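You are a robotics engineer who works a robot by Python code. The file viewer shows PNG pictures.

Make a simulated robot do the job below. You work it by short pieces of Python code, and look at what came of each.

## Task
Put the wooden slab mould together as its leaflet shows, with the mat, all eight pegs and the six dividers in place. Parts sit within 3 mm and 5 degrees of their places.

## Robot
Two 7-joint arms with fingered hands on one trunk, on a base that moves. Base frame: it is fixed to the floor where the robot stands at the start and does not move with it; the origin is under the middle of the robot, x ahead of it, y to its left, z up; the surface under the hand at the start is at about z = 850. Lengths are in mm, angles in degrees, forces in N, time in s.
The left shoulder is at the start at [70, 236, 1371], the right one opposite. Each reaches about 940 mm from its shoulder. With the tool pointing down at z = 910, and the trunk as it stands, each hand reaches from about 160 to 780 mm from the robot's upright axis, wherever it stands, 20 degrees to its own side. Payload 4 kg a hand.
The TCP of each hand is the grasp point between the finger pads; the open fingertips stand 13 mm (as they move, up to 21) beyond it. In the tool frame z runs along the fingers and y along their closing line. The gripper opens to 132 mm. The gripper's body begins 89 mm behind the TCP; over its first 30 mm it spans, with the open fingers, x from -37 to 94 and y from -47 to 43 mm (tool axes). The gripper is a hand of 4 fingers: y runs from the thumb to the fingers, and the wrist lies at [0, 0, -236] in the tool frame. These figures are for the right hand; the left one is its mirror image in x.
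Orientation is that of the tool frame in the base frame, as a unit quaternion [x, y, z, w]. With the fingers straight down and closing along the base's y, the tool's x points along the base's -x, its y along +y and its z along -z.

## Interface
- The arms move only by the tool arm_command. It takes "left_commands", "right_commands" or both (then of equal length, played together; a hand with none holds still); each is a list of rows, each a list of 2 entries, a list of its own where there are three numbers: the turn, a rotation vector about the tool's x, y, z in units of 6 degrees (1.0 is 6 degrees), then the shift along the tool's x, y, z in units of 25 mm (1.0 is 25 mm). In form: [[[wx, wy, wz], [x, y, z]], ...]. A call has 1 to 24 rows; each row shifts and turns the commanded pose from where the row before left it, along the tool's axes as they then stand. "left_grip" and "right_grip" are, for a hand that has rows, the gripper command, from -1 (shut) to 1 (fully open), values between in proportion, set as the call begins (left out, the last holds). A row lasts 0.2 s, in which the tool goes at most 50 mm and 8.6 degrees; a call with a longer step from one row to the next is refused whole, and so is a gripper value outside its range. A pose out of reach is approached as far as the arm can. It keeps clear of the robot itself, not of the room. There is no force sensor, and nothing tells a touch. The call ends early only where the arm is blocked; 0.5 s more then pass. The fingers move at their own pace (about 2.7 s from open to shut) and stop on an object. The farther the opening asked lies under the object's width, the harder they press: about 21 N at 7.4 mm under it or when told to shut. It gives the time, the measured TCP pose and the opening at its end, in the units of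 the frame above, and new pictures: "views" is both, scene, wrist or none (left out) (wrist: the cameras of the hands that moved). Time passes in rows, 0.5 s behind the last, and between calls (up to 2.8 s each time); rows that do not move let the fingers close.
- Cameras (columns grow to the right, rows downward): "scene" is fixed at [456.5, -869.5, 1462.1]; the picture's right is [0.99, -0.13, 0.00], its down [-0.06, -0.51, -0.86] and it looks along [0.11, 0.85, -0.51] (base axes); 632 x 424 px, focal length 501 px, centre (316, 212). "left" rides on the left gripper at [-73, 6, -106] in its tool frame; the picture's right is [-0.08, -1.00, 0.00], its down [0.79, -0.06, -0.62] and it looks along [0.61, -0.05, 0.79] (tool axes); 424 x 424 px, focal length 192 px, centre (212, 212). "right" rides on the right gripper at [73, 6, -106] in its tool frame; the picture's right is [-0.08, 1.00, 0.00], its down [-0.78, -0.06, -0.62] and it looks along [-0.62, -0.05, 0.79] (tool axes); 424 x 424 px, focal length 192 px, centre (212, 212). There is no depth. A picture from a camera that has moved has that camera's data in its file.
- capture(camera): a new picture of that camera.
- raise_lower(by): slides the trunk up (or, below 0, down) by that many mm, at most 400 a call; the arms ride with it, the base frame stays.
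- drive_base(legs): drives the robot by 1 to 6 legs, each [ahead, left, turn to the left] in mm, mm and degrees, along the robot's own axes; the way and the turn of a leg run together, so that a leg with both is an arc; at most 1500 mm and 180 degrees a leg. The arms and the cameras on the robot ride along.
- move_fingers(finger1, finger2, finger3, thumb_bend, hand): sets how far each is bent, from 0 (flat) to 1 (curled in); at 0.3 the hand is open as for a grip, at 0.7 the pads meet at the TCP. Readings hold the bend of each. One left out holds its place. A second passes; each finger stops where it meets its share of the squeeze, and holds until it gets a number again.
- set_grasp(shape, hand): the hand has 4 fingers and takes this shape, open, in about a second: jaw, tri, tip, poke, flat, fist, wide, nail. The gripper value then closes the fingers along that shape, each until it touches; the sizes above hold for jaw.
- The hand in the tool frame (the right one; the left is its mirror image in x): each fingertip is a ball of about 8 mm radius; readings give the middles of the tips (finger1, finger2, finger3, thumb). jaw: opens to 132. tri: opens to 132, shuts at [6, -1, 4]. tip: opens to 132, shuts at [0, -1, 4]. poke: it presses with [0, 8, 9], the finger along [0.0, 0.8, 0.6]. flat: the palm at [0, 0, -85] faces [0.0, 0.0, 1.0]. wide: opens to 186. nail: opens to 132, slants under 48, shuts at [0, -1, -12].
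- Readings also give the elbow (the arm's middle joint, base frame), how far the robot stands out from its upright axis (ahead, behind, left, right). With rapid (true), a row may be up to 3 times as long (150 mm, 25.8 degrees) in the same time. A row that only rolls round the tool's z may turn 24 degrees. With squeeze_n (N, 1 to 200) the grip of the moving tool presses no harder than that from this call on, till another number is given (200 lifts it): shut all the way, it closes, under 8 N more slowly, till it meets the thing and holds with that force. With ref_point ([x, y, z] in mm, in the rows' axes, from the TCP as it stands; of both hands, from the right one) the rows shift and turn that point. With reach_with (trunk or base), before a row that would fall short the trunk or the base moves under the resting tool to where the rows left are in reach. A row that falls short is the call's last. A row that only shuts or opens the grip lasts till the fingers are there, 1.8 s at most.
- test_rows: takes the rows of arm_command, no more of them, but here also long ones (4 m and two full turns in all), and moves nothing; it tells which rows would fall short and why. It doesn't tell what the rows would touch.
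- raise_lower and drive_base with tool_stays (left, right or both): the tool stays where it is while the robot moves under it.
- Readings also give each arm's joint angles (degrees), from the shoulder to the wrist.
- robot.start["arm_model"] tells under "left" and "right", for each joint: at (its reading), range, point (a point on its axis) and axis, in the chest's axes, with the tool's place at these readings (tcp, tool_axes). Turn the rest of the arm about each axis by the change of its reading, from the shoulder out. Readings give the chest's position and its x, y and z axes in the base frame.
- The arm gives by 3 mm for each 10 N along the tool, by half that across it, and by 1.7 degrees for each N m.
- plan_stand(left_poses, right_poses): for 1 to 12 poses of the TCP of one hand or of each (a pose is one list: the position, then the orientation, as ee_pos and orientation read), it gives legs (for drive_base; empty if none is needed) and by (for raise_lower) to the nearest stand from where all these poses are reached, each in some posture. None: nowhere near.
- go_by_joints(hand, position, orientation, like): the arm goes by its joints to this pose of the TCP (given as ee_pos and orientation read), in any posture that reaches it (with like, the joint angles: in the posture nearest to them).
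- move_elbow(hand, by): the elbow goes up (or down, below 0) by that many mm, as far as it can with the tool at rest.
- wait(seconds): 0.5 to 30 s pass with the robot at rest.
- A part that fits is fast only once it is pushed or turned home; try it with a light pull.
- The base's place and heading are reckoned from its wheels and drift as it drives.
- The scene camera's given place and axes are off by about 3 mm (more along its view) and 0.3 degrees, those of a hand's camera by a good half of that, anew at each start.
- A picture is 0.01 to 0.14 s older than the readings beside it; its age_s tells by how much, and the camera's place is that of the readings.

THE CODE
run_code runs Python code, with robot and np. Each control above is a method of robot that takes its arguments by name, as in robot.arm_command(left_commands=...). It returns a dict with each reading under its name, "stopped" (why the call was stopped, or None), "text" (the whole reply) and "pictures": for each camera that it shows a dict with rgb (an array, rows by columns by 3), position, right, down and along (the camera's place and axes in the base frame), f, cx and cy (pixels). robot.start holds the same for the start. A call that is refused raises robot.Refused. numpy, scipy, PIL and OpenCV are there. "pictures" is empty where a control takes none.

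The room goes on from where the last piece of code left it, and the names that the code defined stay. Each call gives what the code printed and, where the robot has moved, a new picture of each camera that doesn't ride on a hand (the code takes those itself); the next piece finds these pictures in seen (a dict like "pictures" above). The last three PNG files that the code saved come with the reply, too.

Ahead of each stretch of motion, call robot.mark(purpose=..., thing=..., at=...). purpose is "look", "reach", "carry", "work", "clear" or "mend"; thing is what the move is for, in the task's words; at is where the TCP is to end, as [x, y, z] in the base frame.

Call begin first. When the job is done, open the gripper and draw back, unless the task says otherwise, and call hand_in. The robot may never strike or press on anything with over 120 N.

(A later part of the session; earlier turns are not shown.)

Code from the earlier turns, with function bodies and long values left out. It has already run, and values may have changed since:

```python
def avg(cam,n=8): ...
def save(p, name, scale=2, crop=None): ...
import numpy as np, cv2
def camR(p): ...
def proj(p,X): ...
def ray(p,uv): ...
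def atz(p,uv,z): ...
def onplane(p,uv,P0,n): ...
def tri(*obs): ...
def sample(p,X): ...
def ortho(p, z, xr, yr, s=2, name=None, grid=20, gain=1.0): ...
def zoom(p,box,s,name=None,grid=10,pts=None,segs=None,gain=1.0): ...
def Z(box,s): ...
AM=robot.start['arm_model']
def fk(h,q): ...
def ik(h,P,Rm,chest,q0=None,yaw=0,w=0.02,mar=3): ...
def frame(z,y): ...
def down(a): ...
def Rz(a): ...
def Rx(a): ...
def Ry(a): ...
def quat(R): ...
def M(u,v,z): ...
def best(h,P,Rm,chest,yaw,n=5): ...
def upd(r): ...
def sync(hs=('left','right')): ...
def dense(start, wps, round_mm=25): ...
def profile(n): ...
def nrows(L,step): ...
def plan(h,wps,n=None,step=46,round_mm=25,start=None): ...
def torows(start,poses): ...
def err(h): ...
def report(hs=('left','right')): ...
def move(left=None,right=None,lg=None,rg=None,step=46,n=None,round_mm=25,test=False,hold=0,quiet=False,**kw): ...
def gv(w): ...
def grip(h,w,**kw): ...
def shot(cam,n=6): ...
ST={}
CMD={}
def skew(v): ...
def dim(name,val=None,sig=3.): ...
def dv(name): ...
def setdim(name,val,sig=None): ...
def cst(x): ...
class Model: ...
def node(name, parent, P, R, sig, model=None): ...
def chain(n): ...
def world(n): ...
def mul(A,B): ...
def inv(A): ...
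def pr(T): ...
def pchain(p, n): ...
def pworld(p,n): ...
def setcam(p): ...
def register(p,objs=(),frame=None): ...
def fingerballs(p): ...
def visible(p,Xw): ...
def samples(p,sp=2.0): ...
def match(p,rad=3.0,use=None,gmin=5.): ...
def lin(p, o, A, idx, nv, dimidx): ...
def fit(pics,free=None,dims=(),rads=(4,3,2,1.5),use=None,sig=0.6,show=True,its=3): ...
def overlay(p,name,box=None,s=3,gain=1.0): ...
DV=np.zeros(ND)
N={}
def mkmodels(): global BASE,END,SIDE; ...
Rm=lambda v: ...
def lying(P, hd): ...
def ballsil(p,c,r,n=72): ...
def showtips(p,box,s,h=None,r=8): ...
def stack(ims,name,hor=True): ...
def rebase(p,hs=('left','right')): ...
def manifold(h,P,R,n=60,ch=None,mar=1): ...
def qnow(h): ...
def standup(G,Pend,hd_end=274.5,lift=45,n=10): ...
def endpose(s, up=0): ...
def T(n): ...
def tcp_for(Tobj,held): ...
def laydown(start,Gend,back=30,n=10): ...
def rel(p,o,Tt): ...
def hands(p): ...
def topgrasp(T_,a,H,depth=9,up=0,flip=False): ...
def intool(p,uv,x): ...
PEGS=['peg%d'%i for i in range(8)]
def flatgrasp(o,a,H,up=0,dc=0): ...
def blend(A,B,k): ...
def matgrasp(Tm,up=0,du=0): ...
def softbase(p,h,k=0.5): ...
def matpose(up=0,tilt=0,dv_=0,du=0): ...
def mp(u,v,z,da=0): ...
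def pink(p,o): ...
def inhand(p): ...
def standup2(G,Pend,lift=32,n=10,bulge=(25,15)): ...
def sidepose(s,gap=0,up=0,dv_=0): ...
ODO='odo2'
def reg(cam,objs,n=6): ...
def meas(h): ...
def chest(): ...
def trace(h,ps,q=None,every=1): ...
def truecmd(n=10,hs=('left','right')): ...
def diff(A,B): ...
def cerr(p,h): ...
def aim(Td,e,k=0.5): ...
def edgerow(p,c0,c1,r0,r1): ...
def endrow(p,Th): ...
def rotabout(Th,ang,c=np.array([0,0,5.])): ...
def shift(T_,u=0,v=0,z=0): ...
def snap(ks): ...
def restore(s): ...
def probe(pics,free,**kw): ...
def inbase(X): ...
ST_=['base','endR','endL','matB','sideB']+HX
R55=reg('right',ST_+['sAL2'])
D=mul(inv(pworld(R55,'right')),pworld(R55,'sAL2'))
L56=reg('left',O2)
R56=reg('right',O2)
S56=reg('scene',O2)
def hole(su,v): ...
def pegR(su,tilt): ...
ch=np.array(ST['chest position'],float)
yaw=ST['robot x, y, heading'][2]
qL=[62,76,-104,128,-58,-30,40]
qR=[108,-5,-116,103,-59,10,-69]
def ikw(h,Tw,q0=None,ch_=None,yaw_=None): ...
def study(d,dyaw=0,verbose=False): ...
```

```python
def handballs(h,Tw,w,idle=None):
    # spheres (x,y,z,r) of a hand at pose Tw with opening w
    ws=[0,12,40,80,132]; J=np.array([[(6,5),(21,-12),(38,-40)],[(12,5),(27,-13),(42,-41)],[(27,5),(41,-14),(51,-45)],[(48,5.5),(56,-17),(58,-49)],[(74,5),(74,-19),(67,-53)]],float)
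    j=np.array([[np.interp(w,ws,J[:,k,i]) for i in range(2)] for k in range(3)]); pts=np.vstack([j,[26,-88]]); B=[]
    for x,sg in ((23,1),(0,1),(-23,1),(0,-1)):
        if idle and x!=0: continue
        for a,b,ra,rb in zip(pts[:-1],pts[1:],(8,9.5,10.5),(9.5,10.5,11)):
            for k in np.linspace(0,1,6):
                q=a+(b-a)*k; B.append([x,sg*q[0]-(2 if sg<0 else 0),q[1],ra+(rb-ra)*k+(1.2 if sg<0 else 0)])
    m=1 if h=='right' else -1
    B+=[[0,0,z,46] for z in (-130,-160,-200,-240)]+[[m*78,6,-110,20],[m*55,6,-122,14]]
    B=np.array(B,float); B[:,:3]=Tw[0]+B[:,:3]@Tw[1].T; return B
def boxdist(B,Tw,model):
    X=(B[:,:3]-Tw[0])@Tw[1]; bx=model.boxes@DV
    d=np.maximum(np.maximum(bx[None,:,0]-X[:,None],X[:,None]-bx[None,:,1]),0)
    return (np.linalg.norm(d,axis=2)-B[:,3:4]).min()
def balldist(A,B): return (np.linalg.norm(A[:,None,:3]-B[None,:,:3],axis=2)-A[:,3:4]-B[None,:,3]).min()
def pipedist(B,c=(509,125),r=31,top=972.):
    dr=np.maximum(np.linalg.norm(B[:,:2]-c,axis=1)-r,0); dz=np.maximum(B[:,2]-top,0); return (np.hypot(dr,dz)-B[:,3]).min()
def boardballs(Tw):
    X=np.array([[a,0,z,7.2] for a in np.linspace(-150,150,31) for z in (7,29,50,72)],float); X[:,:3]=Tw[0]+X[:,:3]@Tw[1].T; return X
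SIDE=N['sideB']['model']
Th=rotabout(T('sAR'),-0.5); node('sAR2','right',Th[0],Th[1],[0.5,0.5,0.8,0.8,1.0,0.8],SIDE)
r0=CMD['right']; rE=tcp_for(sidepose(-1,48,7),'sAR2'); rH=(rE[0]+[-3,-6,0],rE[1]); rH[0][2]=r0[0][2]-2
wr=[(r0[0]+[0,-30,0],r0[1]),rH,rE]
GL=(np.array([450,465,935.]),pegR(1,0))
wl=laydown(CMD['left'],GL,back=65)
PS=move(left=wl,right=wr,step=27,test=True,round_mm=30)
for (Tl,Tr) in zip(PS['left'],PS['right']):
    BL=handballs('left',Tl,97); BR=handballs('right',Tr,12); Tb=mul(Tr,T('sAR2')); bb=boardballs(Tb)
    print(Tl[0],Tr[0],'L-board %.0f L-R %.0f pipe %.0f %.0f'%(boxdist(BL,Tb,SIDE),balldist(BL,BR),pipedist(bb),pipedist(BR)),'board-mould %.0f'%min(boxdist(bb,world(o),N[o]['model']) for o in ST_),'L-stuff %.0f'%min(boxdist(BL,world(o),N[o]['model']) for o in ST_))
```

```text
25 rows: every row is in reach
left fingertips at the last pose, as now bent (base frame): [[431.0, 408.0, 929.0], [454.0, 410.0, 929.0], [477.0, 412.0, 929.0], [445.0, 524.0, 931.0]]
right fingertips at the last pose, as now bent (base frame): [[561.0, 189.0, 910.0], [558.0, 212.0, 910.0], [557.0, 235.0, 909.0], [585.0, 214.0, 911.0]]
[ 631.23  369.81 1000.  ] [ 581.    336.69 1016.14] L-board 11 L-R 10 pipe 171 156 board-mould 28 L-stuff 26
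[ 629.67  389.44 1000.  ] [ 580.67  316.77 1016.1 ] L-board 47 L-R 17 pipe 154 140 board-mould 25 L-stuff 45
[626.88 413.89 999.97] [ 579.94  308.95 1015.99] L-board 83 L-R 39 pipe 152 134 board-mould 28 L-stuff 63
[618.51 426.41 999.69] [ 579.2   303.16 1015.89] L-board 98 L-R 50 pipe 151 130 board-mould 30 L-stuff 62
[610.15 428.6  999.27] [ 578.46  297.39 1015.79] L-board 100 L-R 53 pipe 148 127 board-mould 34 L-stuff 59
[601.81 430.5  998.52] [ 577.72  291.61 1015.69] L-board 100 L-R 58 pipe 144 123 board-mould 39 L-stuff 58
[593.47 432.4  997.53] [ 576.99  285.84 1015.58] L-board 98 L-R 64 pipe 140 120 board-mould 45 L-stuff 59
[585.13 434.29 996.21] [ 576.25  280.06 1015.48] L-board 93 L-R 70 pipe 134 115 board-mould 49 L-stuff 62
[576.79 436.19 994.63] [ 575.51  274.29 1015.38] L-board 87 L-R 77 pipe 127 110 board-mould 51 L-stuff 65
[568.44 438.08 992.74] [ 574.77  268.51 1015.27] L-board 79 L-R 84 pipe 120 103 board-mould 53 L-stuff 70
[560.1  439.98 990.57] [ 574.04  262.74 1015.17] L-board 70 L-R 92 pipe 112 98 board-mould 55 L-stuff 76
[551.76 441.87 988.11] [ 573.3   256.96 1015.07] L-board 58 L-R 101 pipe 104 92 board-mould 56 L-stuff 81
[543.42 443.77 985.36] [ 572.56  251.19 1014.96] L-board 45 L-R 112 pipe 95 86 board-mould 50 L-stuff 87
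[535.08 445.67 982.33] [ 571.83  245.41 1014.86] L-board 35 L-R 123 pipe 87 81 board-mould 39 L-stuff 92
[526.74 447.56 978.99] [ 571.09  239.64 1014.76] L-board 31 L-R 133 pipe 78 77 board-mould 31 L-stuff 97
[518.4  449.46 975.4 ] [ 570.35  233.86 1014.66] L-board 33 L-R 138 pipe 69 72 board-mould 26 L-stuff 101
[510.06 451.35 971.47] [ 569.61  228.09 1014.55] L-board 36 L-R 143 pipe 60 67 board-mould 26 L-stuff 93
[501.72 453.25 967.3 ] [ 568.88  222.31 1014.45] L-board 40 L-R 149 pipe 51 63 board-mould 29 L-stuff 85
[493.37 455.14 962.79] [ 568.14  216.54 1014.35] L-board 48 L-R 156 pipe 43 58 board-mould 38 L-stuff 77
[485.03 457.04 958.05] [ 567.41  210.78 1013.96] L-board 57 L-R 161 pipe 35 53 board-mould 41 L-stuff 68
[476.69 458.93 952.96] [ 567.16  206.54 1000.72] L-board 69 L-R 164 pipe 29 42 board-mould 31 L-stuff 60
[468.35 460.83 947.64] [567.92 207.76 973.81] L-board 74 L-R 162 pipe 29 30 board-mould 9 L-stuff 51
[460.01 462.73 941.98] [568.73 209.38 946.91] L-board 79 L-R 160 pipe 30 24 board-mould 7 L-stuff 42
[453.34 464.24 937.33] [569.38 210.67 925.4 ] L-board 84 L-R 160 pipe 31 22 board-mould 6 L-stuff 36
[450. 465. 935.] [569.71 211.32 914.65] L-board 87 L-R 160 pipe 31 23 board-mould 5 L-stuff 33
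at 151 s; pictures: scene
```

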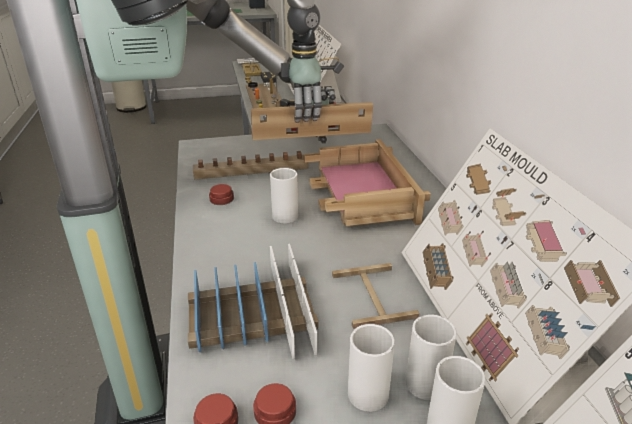

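```python
rE=tcp_for(sidepose(-1,50,7),'sAR2'); rH=(rE[0]+[-6,-6,0],rE[1]); rH[0][2]=r0[0][2]-2
wr=[(r0[0]+[0,-30,0],r0[1]),rH,rE]
robot.mark(purpose='carry',thing='second side board',at=rE[0].tolist())
move(left=wl,right=wr,n=24,round_mm=30)
O2=ST_+['sAR2']
L57=reg('left',O2); R57=reg('right',O2); S57=reg('scene',O2)
fit([L57,R57,S57],free=['sAR2']+hands(L57),rads=(5,4,3,2,1.5))
print(rel(R57,'sAR2',sidepose(-1)),cerr(R57,'right'))
stack([overlay(L57,None,(0,0,424,340),2),overlay(R57,None,(0,0,424,340),2)],'a.png'); overlay(S57,'b.png',(270,120,440,250),6)
```

```text
left pos [450.03 465.41 936.1 ] err [0.03 0.41 1.1 ] rot [-0.11 -0.12 -0.03] w 95.8 q [79, 53, -108, 139, -77, -25, 80]
right pos [568.33 210.78 914.1 ] err [ 0.61 -0.39 -0.55] rot [ 0.03  0.2  -0.08] w 11.8 q [92, 12, -120, 114, -63, -8, 12]
pics [(116, 'l', 442, 0.17), (117, 'r', 921, 0.2), (118, 's', 658, 0.24)]
sAR2           [  18.89   -2.54   58.01    1.26   -2.52 -178.93] d [-0.08  0.18  0.18  0.01 -0.81  0.47] sd [0.48 0.33 0.26 0.24 0.26 0.04]
left@156.10    [449.42 466.81 936.61   4.65  -0.05 179.77] d [-0.54  0.32  0.51 -0.1  -0.    0.03] sd [0.12 0.13 0.2  0.08 0.07 0.05]
right@156.10   [568.47 213.53 914.61 -84.67  -1.58 178.7 ] d [0.74 0.77 0.35 0.15 0.05 0.  ] sd [0.07 0.06 0.12 0.06 0.02 0.02]
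[ -0.84 -49.3    6.74  -0.2    0.92  -0.6 ] [ 1.09  0.75 -0.04  0.1   0.22 -0.12]
at 156 s; pictures: scene, a.png, b.png
```

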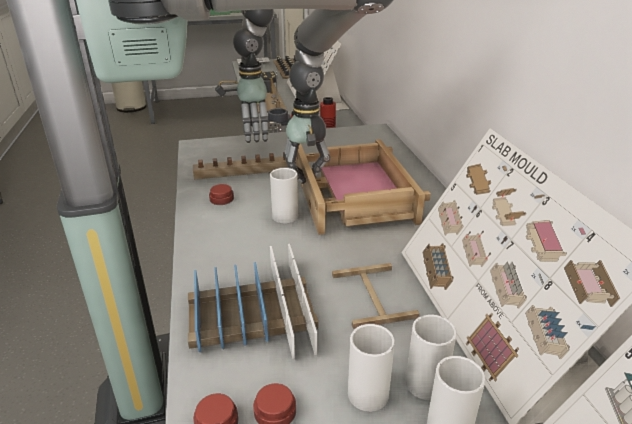

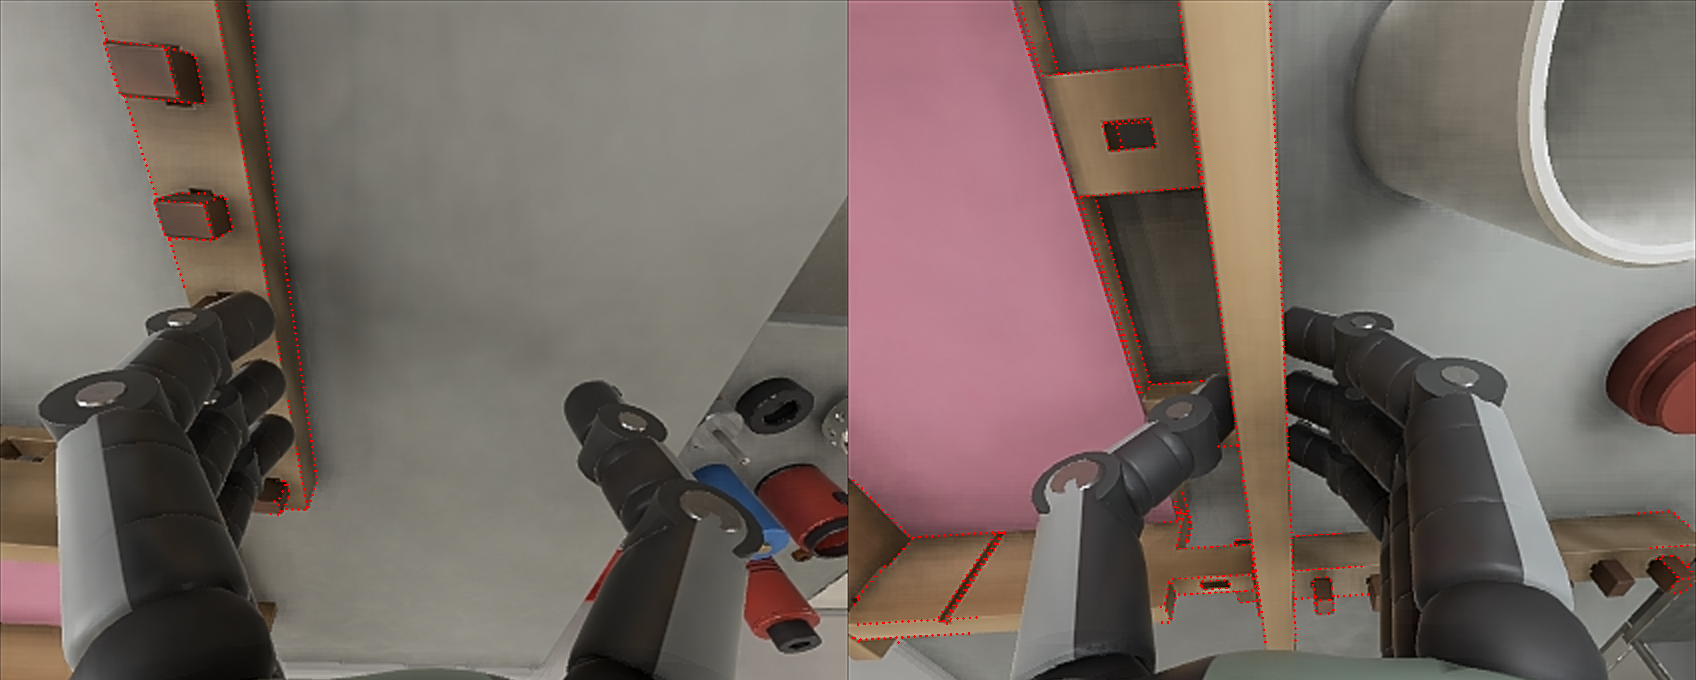

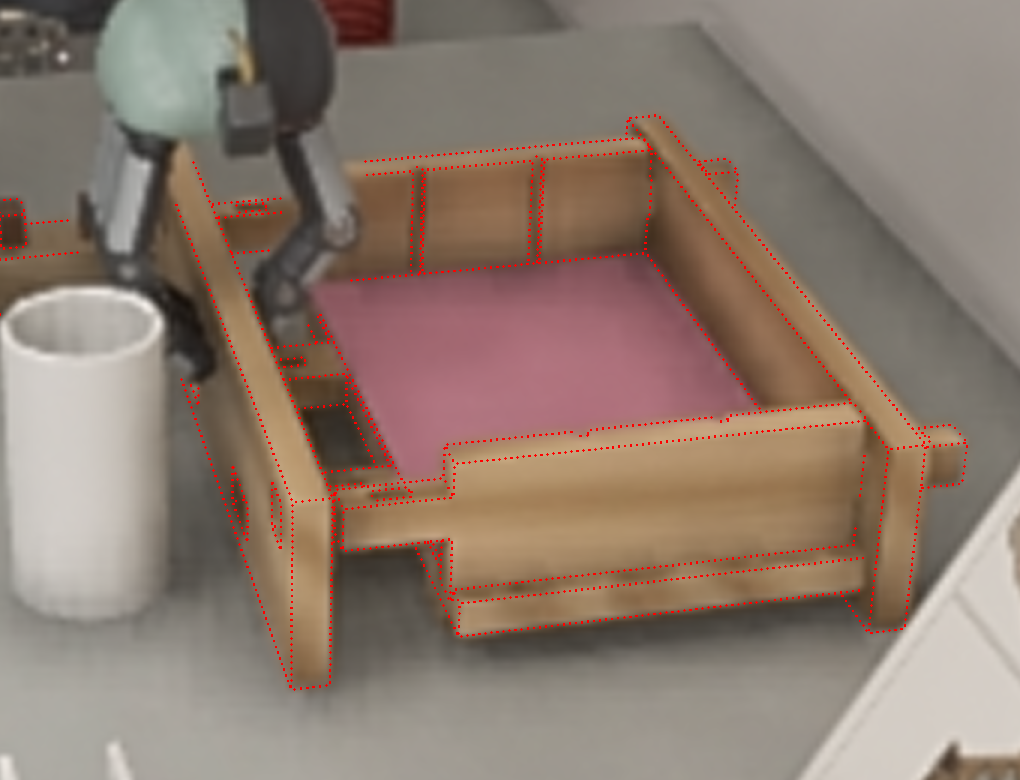

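```python
Tw=pworld(L56,'sAR'); node('tmpA',None,Tw[0],Tw[1],[3,3,3,3,3,3],SIDE)
for p in (L56,R56,S56): p['objs']=ST_+['tmpA']
fit([R56],free=[R56['alias']['right']],use=ST_)
fit([L56,S56],free=['tmpA',L56['alias']['left']])
ThA=mul(inv(pworld(R56,'right')),world('tmpA')); print(pr(ThA),endrow(R56,ThA))
for ang in (-0.7,-1,-1.3): print(pr(rotabout(ThA,ang)))
print('55:',pr(D),endrow(R55,D)); edgerow(R55,215,225,315,326)
overlay(R56,'a.png',(150,100,300,340),5)
```

```text
pics [(114, 'r', 598, 0.15)]
right@150.80   [ 581.58  347.72 1014.9     5.33   -0.29 -179.03] d [ 1.24  1.41 -1.29 -0.01  0.06  0.03] sd [0.18 0.1  0.22 0.05 0.07 0.03]
pics [(113, 'l', 1022, 0.15), (115, 's', 763, 0.23)]
tmpA           [601.72 351.29 957.07   4.35   1.     2.27] d [ 0.21 -0.2  -0.11  0.23  0.03 -0.09] sd [0.17 0.16 0.09 0.15 0.04 0.06]
left@150.80    [630.16 362.54 998.94   4.22   0.17  90.07] d [-0.6   0.63  0.35  0.02  0.12 -0.09] sd [0.11 0.15 0.09 0.05 0.04 0.05]
[  19.64   -2.44   57.98    0.89   -1.27 -178.7 ] [218.34 324.86]
[  19.     -2.44   58.21    0.89   -1.97 -178.71]
[  18.72   -2.44   58.31    0.89   -2.27 -178.71]
[  18.44   -2.44   58.41    0.89   -2.57 -178.72]
55: [  21.46   -1.99   58.56   -0.27    0.01 -179.88] [220.11 320.55]
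[[154, 129, 95], [154, 128, 95], [155, 129, 96], [155, 130, 99], [162, 143, 118], [80, 70, 55], [68, 64, 56], [68, 67, 62], [67, 66, 60], [69, 67, 57], [111, 108, 95]]
at 156 s; pictures: a.png
```

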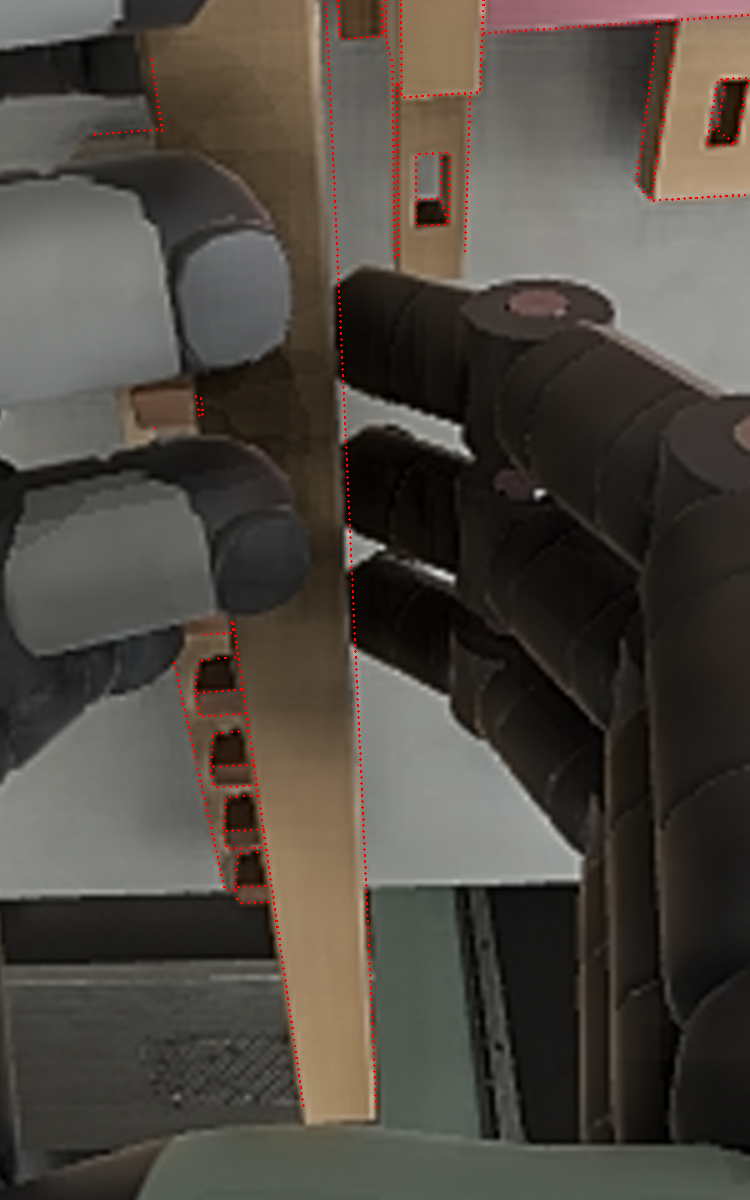

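```python
P_,R_=T('sAR2'); node('sAR3','right',[18.85,P_[1],58.5],R_,[0.3,0.3,0.4,0.5,0.5,0.4],SIDE)
e=cerr(R57,'right')
Td=tcp_for(sidepose(-1,45,-0.4),'sAR3'); tg=aim(Td,e,0.6)
print(diff(tg,CMD['right']))
move(right=[tg],n=3)
O2=ST_+['sAR3']
R58=reg('right',O2); S58=reg('scene',O2)
fit([R58,S58],free=['sAR3']+hands(R58),show=True)
print(rel(R58,'sAR3',sidepose(-1)), cerr(R58,'right'),endrow(R58,T('sAR3')))
overlay(R58,'a.png',(0,0,324,340),3); overlay(S58,'b.png',(290,130,370,245),9)
```

```text
[ 4.31  0.65 -7.   -0.86 -0.18  0.55]
right pos [570.83 212.27 907.6 ] err [-1.19  0.46 -0.04] rot [-0.23  0.17 -0.14] w 11.8 q [92, 11, -121, 112, -63, -8, 11]
pics [(119, 'r', 909, 0.2), (120, 's', 656, 0.24)]
sAR3           [  18.8    -2.45   58.05    1.32   -2.56 -179.15] d [-0.05  0.09 -0.45 -0.22 -0.04  0.05] sd [0.29 0.24 0.21 0.18 0.21 0.03]
left@157.20    [448.3  465.2  935.9    4.59  -0.11 179.88] d [0. 0. 0. 0. 0. 0.] sd [1.   1.   1.   0.15 0.15 0.15]
right@157.20   [572.25 213.85 908.01 -84.16  -2.65 178.82] d [ 0.92  0.67  0.08  0.17  0.03 -0.04] sd [0.06 0.06 0.12 0.06 0.03 0.02]
[  0.13 -45.27   0.5   -0.27  -0.12  -0.15] [ 0.56  0.4   0.37 -0.1   0.17 -0.16] [216.6  328.15]
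at 157 s; pictures: scene, a.png, b.png
```

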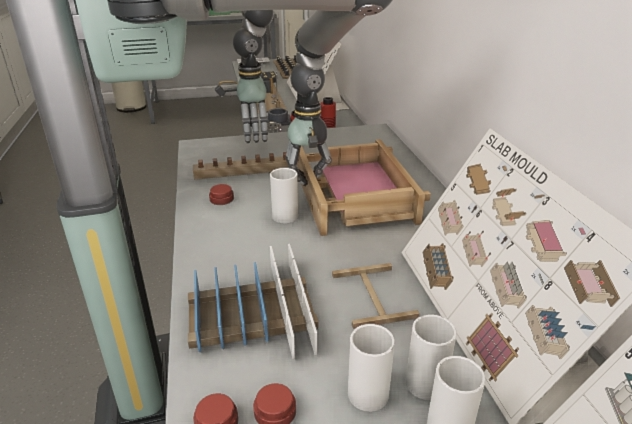

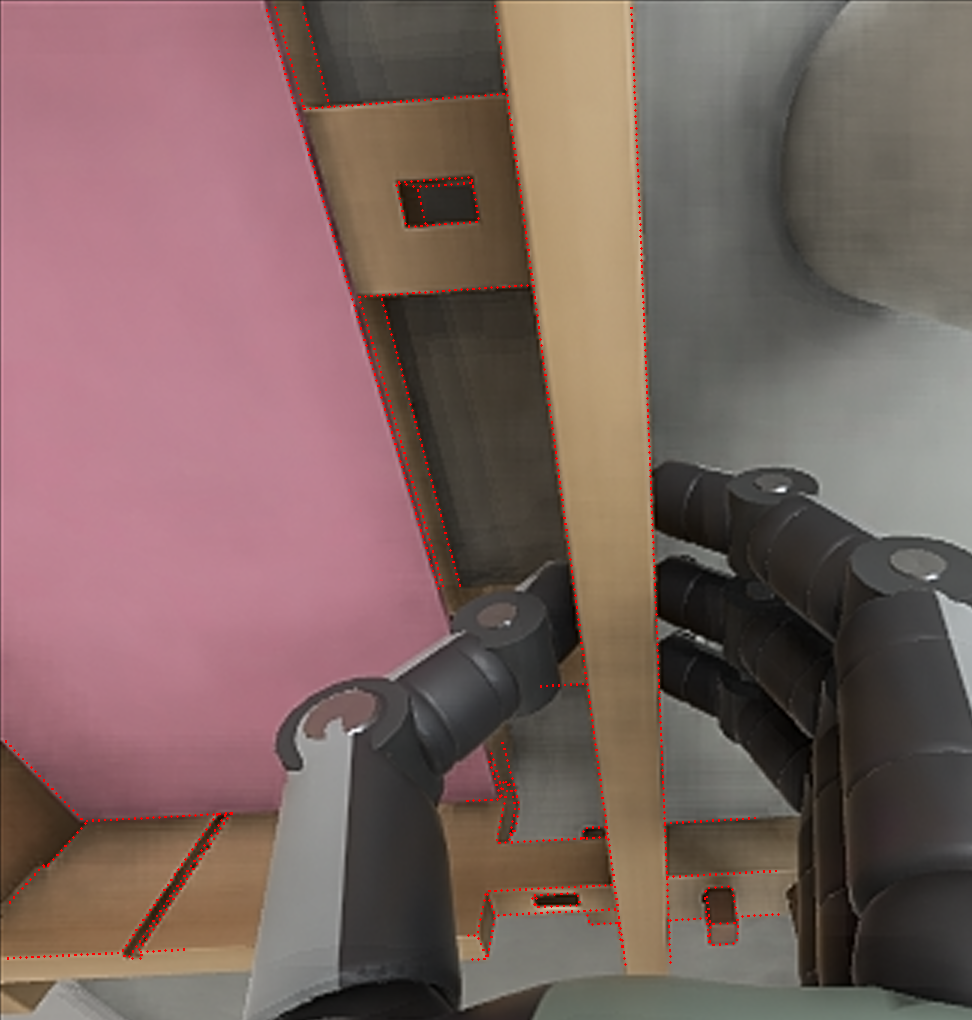

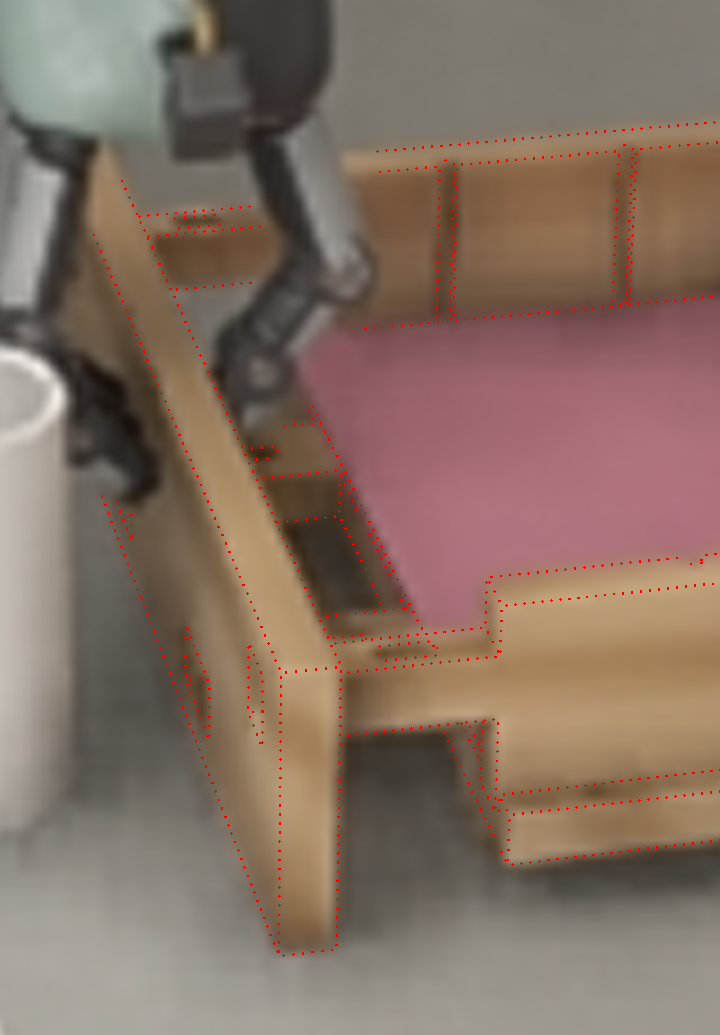

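```python
tg=shift(CMD['right'],u=11,v=0.1,z=-0.2); tg=(tg[0],Rz(0.1)@tg[1])
robot.mark(purpose='work',thing='second side board',at=shift(CMD['right'],u=45)[0].tolist())
move(right=[tg],n=4)
R59=reg('right',O2); S59=reg('scene',O2)
fit([R59,S59],free=['sAR3']+hands(R59),show=True)
print(rel(R59,'sAR3',sidepose(-1)), cerr(R59,'right'))
for ps in ([R58,S58],[R59,S59]):
    print(probe([ps[1]],['base'],use=['base','endR','endL','matB','sideB']))
    print('  ',probe(ps,['endR','endL'],use=['base','endR','endL','matB','sideB']))
overlay(R59,'a.png',(0,0,324,340),3); overlay(S59,'b.png',(290,130,440,245),7)
```

```text
right pos [583.33 211.95 908.3 ] err [ 0.35 -0.83  0.86] rot [-0.24  0.34 -0.24] w 11.8 q [92, 11, -121, 110, -63, -7, 9]
pics [(121, 'r', 831, 0.21), (122, 's', 636, 0.28)]
sAR3           [  18.79   -2.51   58.23    1.37   -2.59 -179.66] d [-0.06  0.03 -0.27 -0.72 -0.08  0.07] sd [0.29 0.26 0.22 0.19 0.23 0.04]
left@158.30    [448.3  464.8  935.9    4.59  -0.11 179.88] d [0. 0. 0. 0. 0. 0.] sd [1.   1.   1.   0.15 0.15 0.15]
right@158.30   [582.93 214.41 908.1  -84.14  -2.76 178.68] d [ 0.29  0.51 -0.16  0.12 -0.05 -0.05] sd [0.06 0.07 0.13 0.06 0.03 0.02]
[  0.53 -34.65   0.44  -0.91  -0.2   -0.19] [ 0.28 -0.02  0.66 -0.22  0.3  -0.25]
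{'base': array([ 1.72,  0.29,  0.  , -0.  ,  0.  ,  0.05])}
   {'endR': array([-0.87,  0.11, -0.05,  0.  ,  0.  , -0.01]), 'endL': array([-0.83,  0.32, -0.44,  0.06,  0.04,  0.06])}
{'base': array([ 1.76,  0.41,  0.  , -0.  ,  0.  ,  0.08])}
   {'endR': array([-0.92,  0.16, -0.04,  0.  ,  0.01, -0.03]), 'endL': array([-0.77,  0.33, -0.4 ,  0.05,  0.06, -0.02])}
at 158 s; pictures: scene, a.png, b.png
```

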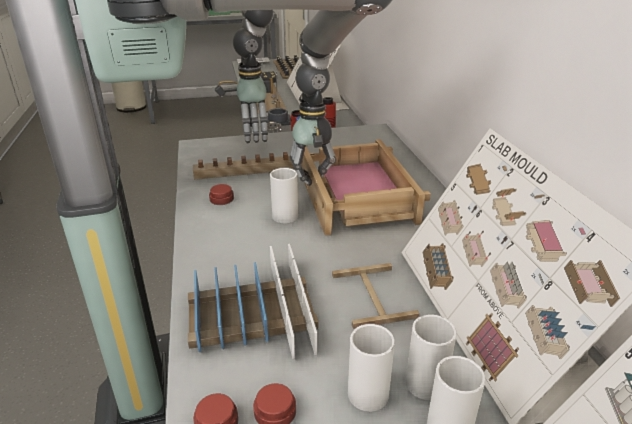

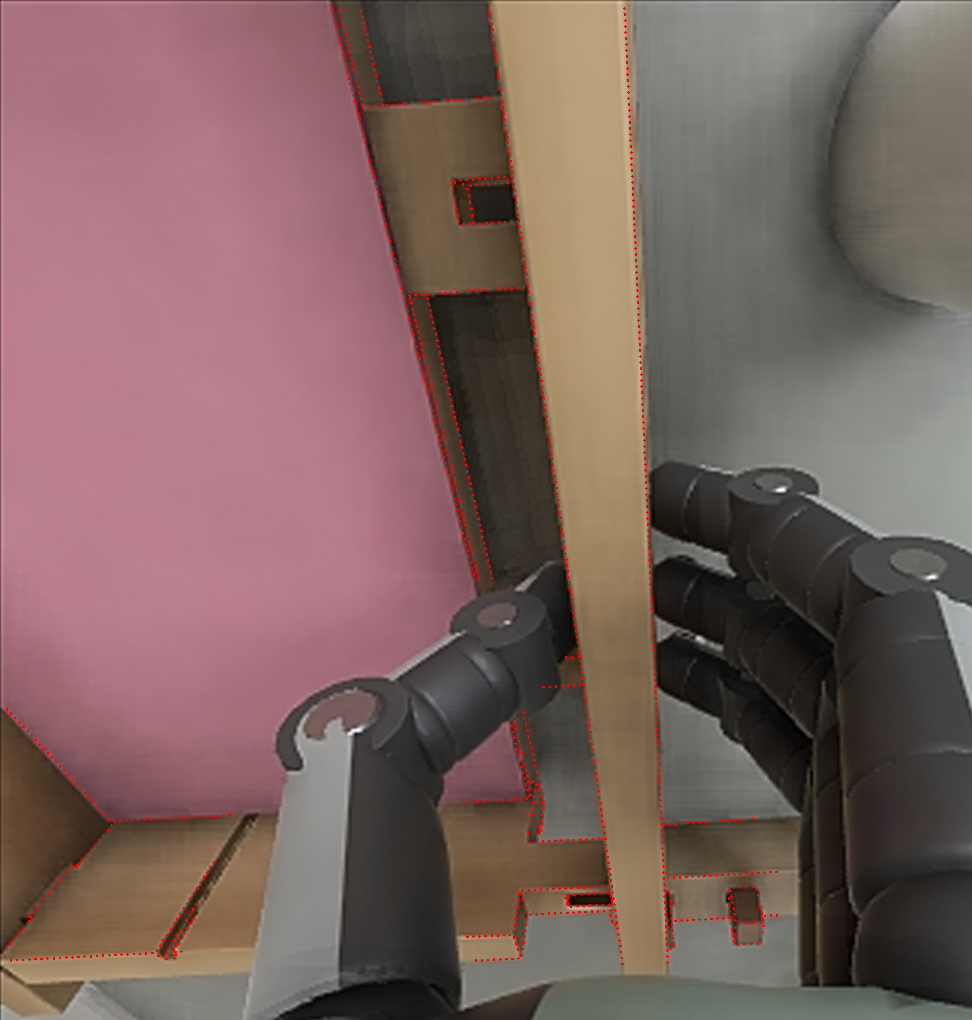

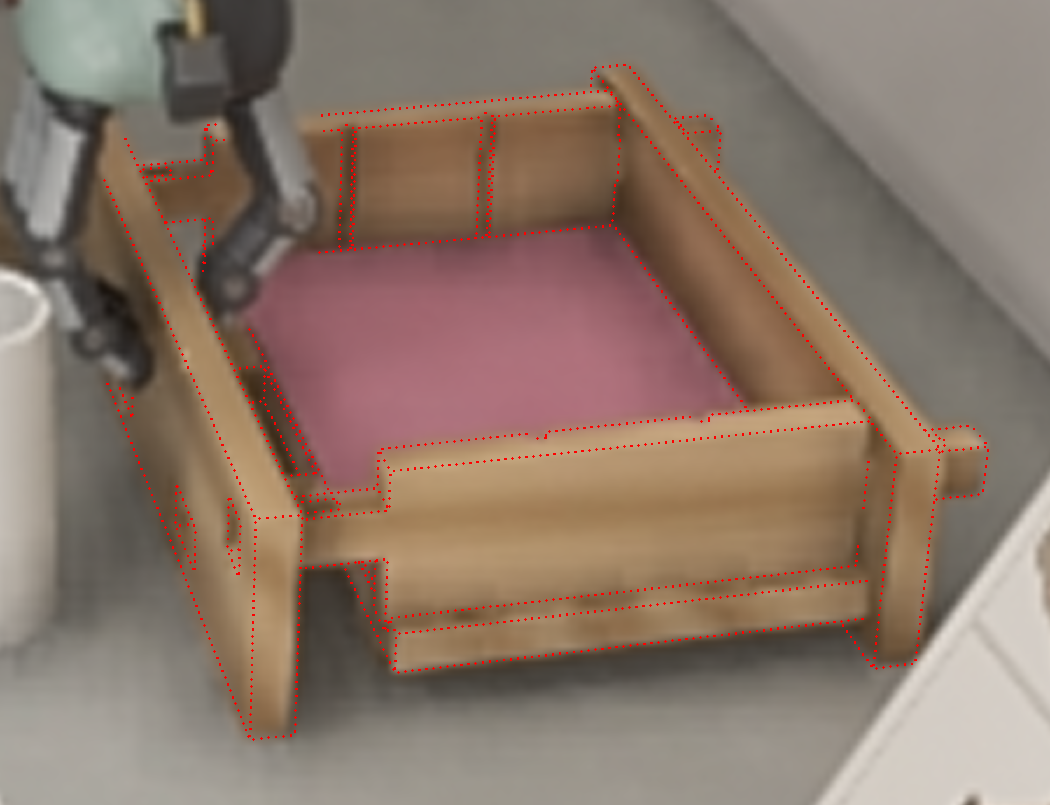

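```python
def loosen(k,sig): N[k]['P0']=N[k]['P'].copy(); N[k]['R0']=N[k]['R'].copy(); N[k]['sig']=np.array(sig,float)
loosen('sideB',[1.5,0.8,0.1,0.1,0.5,0.4]); loosen('endL',[1.5,0.7,0.2,0.15,0.1,0.4]); loosen('endR',[1.5,0.7,0.2,0.15,0.1,0.4])
fit([R58,S58,R59,S59],free=['base','endR','endL','sideB','matB']+hands(R58)+hands(R59),use=ST_,show='obj')
fit([R59,S59],free=['sAR3'],show='obj'); print(rel(R59,'sAR3',sidepose(-1)))
e=cerr(R59,'right')
Td=tcp_for(sidepose(-1,2.5,0.5,0),'sAR3'); tg=aim(Td,e,0.8)
print(diff(tg,CMD['right']))
move(right=[tg],n=6)
R60=reg('right',O2); S60=reg('scene',O2)
fit([R60,S60],free=['sAR3','endL','endR']+hands(R60),show=True)
print(rel(R60,'sAR3',sidepose(-1)), cerr(R60,'right'))
overlay(R60,'a.png',(0,0,324,340),3); overlay(S60,'b.png',(290,130,440,245),7)
```

```text
pics [(119, 'r', 585, 0.12), (120, 's', 571, 0.16), (121, 'r', 527, 0.14), (122, 's', 552, 0.16)]
base           [706.55 201.6    0.     4.5    0.    -0.  ] d [-0.3   0.18  0.   -0.    0.   -0.01] sd [0.19 0.2  0.   0.   0.   0.06]
endR           [  -1.89 -128.2    20.9    -0.06    0.01    0.02] d [-1.14 -0.09 -0.03  0.01  0.01 -0.05] sd [0.59 0.43 0.18 0.15 0.09 0.25]
endL           [ -1.83 128.07  20.76 179.87  -0.06  -0.13] d [-0.14  0.16 -0.21  0.08  0.06 -0.15] sd [0.25 0.25 0.15 0.14 0.07 0.13]
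sideB          [ 87.36   0.35   0.03 -89.94   0.07   0.13] d [ 1.99  0.16  0.01 -0.02  0.33  0.  ] sd [0.48 0.36 0.1  0.08 0.32 0.1 ]
matB           [-0.61  0.01 26.33 -0.34 -0.06  0.01] d [-0.61  0.01  0.07  0.01 -0.06 -0.34] sd [0.19 0.39 0.24 0.09 0.08 0.12]
pics [(121, 'r', 834, 0.16), (122, 's', 646, 0.18)]
sAR3           [  18.8    -2.5    58.18    1.36   -2.65 -179.66] d [-0.05  0.03 -0.32 -0.72 -0.14  0.06] sd [0.29 0.26 0.22 0.19 0.22 0.04]
[  0.56 -34.55   0.56  -0.92  -0.2   -0.17]
[30.96  2.83  0.12  0.22 -0.84  0.11]
right pos [616.04 214.98 908.4 ] err [ 2.1  -0.63  0.84] rot [-0.42  0.53 -0.34] w 11.8 q [92, 12, -121, 105, -62, -5, 5]
pics [(123, 'r', 762, 0.22), (124, 's', 666, 0.19)]
sAR3           [  18.83   -2.51   57.79    1.53   -2.16 -179.17] d [-0.02  0.02 -0.71 -0.25  0.36  0.26] sd [0.29 0.24 0.21 0.18 0.21 0.03]
endL           [ -0.49 127.63  20.98 179.67  -0.04  -0.09] d [ 1.2  -0.28  0.02  0.04  0.04 -0.35] sd [0.19 0.27 0.14 0.14 0.08 0.14]
endR           [  -1.82 -127.93   20.94   -0.15    0.02    0.01] d [-1.08  0.18  0.01  0.    0.02 -0.14] sd [0.69 0.47 0.19 0.15 0.1  0.29]
left@159.90    [448.7  465.1  935.9    4.59  -0.11 179.88] d [0. 0. 0. 0. 0. 0.] sd [1.   1.   1.   0.15 0.15 0.15]
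right@159.90   [615.14 216.35 908.17 -84.2   -2.54 179.35] d [-0.3   0.03 -0.11  0.2   0.01 -0.1 ] sd [0.08 0.07 0.12 0.06 0.03 0.03]
[ 1.19 -1.44  0.89  0.24 -0.4  -0.36] [ 1.54 -0.98  0.61 -0.15  0.5  -0.4 ]
at 160 s; pictures: scene, a.png, b.png
```

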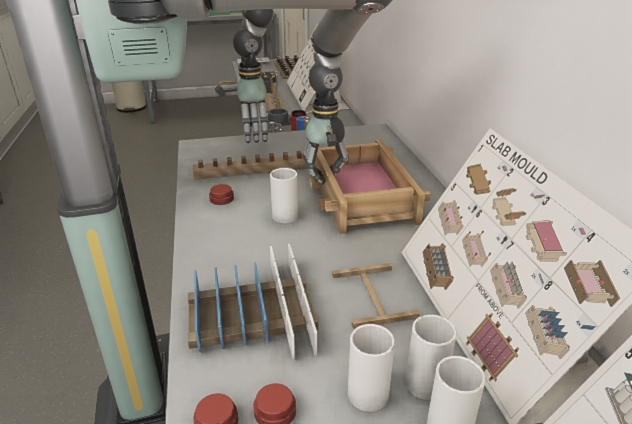

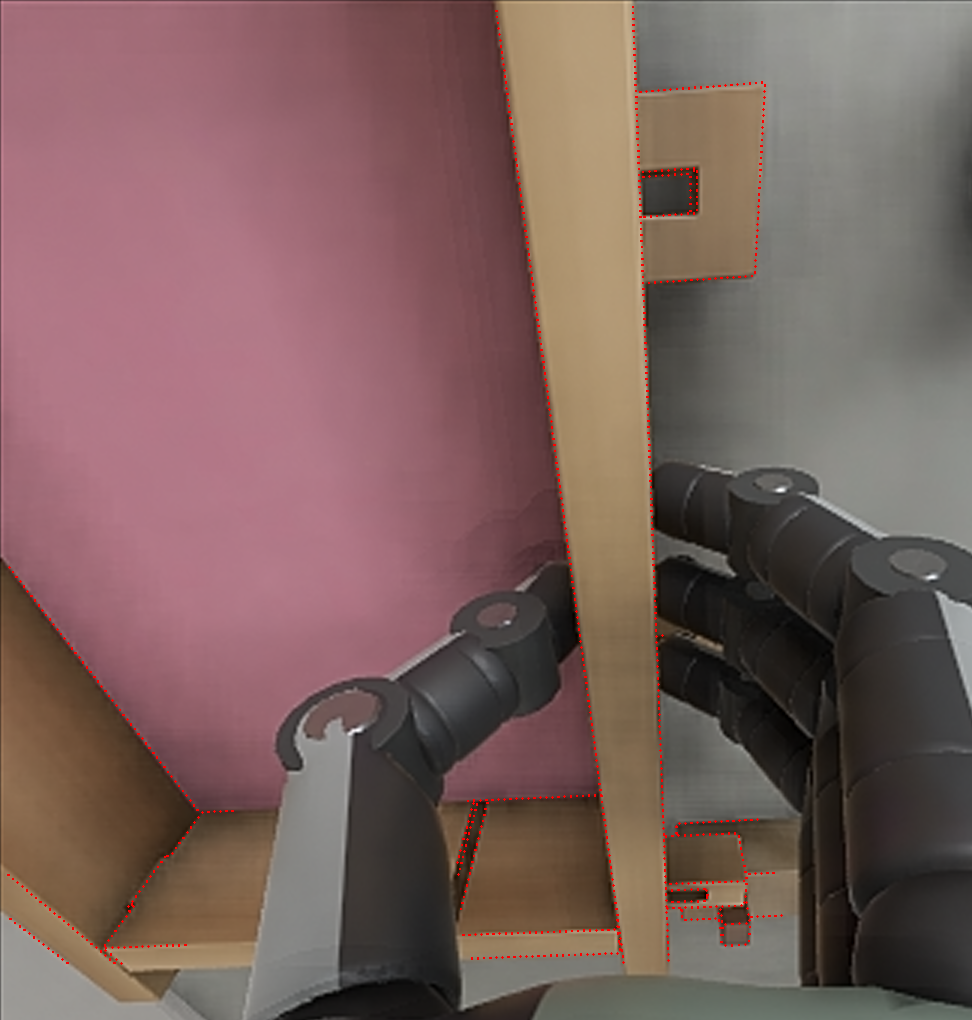

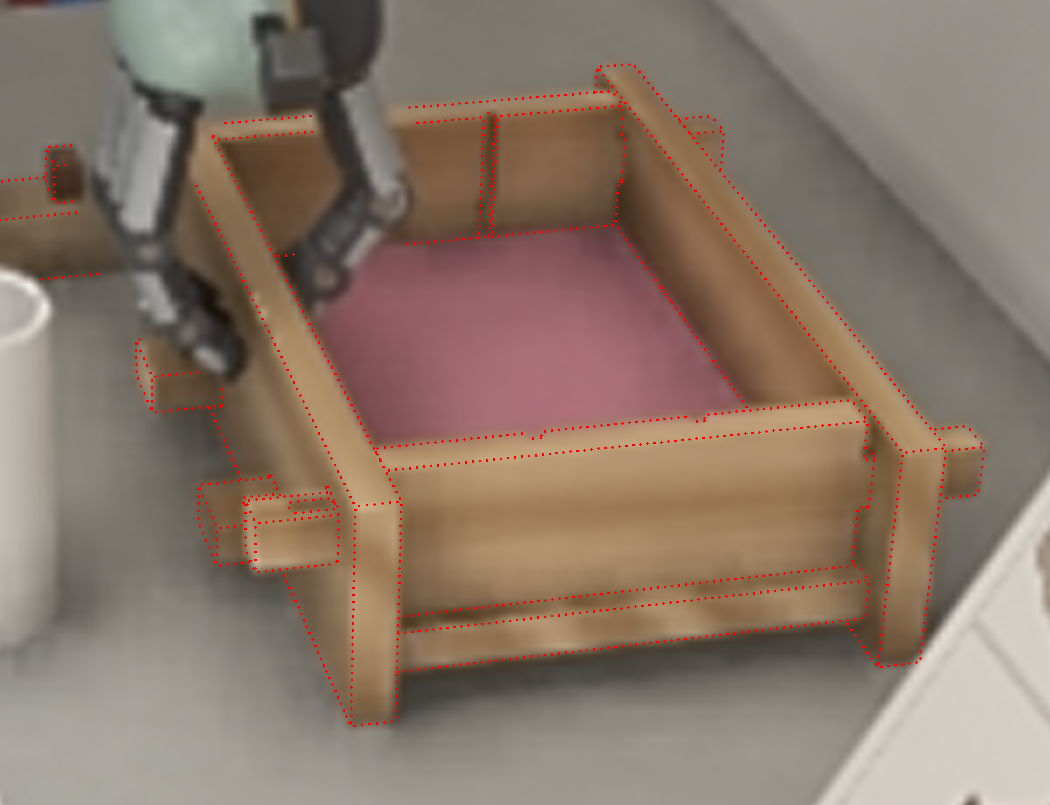

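```python
e=cerr(R60,'right')
Td=tcp_for(sidepose(-1,-0.7,0.6,0),'sAR3'); tg=aim(Td,e,0.85)
print(diff(tg,CMD['right']))
move(right=[tg],n=2,hold=1)
R61=reg('right',O2); S61=reg('scene',O2)
for k in ('endL','endR'): loosen(k,[1.5,0.7,0.2,0.15,0.1,0.4])
loosen('sideB',[1.0,0.8,0.1,0.1,0.5,0.4])
fit([R61,S61],free=['sAR3','endL','endR','sideB','base','matB']+hands(R61),show=True)
print(rel(R61,'sAR3',sidepose(-1)), cerr(R61,'right'))
overlay(R61,'a.png',(0,0,324,340),3); overlay(S61,'b.png',(290,130,440,245),7)
```

```text
[ 2.41  0.8  -0.04  0.35  0.35  0.31]
right pos [616.44 215.08 907.6 ] err [ 0.09 -1.33  0.08] rot [-0.28  0.06 -0.16] w 11.8 q [92, 12, -121, 105, -62, -5, 4]
pics [(125, 'r', 792, 0.17), (126, 's', 660, 0.17)]
sAR3           [  18.92   -2.57   57.51    1.99   -1.87 -179.03] d [ 0.07 -0.03 -0.99 -0.12  0.65  0.72] sd [0.29 0.25 0.21 0.18 0.22 0.03]
endL           [  0.18 128.14  21.06 179.75  -0.02  -0.11] d [ 0.67  0.5   0.07  0.03 -0.03  0.09] sd [0.46 0.33 0.15 0.14 0.08 0.18]
endR           [  -1.08 -128.01   20.94   -0.29    0.03    0.02] d [ 0.74 -0.08 -0.    0.01  0.01 -0.14] sd [0.74 0.5  0.19 0.15 0.1  0.3 ]
sideB          [ 87.85   0.09   0.02 -89.79   0.01   0.36] d [ 0.49 -0.26 -0.02 -0.05 -0.23  0.15] sd [0.5  0.51 0.1  0.08 0.31 0.16]
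base           [706.16 201.97   0.     4.34   0.    -0.  ] d [-0.69  0.55  0.   -0.   -0.   -0.16] sd [0.25 0.26 0.   0.   0.   0.12]
matB           [ 0.27  0.23 26.29 -0.36  0.02 -0.02] d [ 0.27  0.23  0.03 -0.02  0.02 -0.36] sd [0.5  0.51 0.28 0.09 0.09 0.22]
left@160.50    [448.4  464.9  936.     4.59  -0.11 179.88] d [0. 0. 0. 0. 0. 0.] sd [1.   1.   1.   0.15 0.15 0.15]
right@160.50   [615.63 217.91 908.37 -83.81  -2.34 179.52] d [-0.07  0.85  0.26  0.    0.05 -0.12] sd [0.16 0.24 0.17 0.07 0.04 0.04]
[ 0.17 -0.1   1.31  0.57 -0.49 -0.27] [-0.38 -0.22  0.85 -0.29  0.   -0.31]
at 161 s; pictures: scene, a.png, b.png
```

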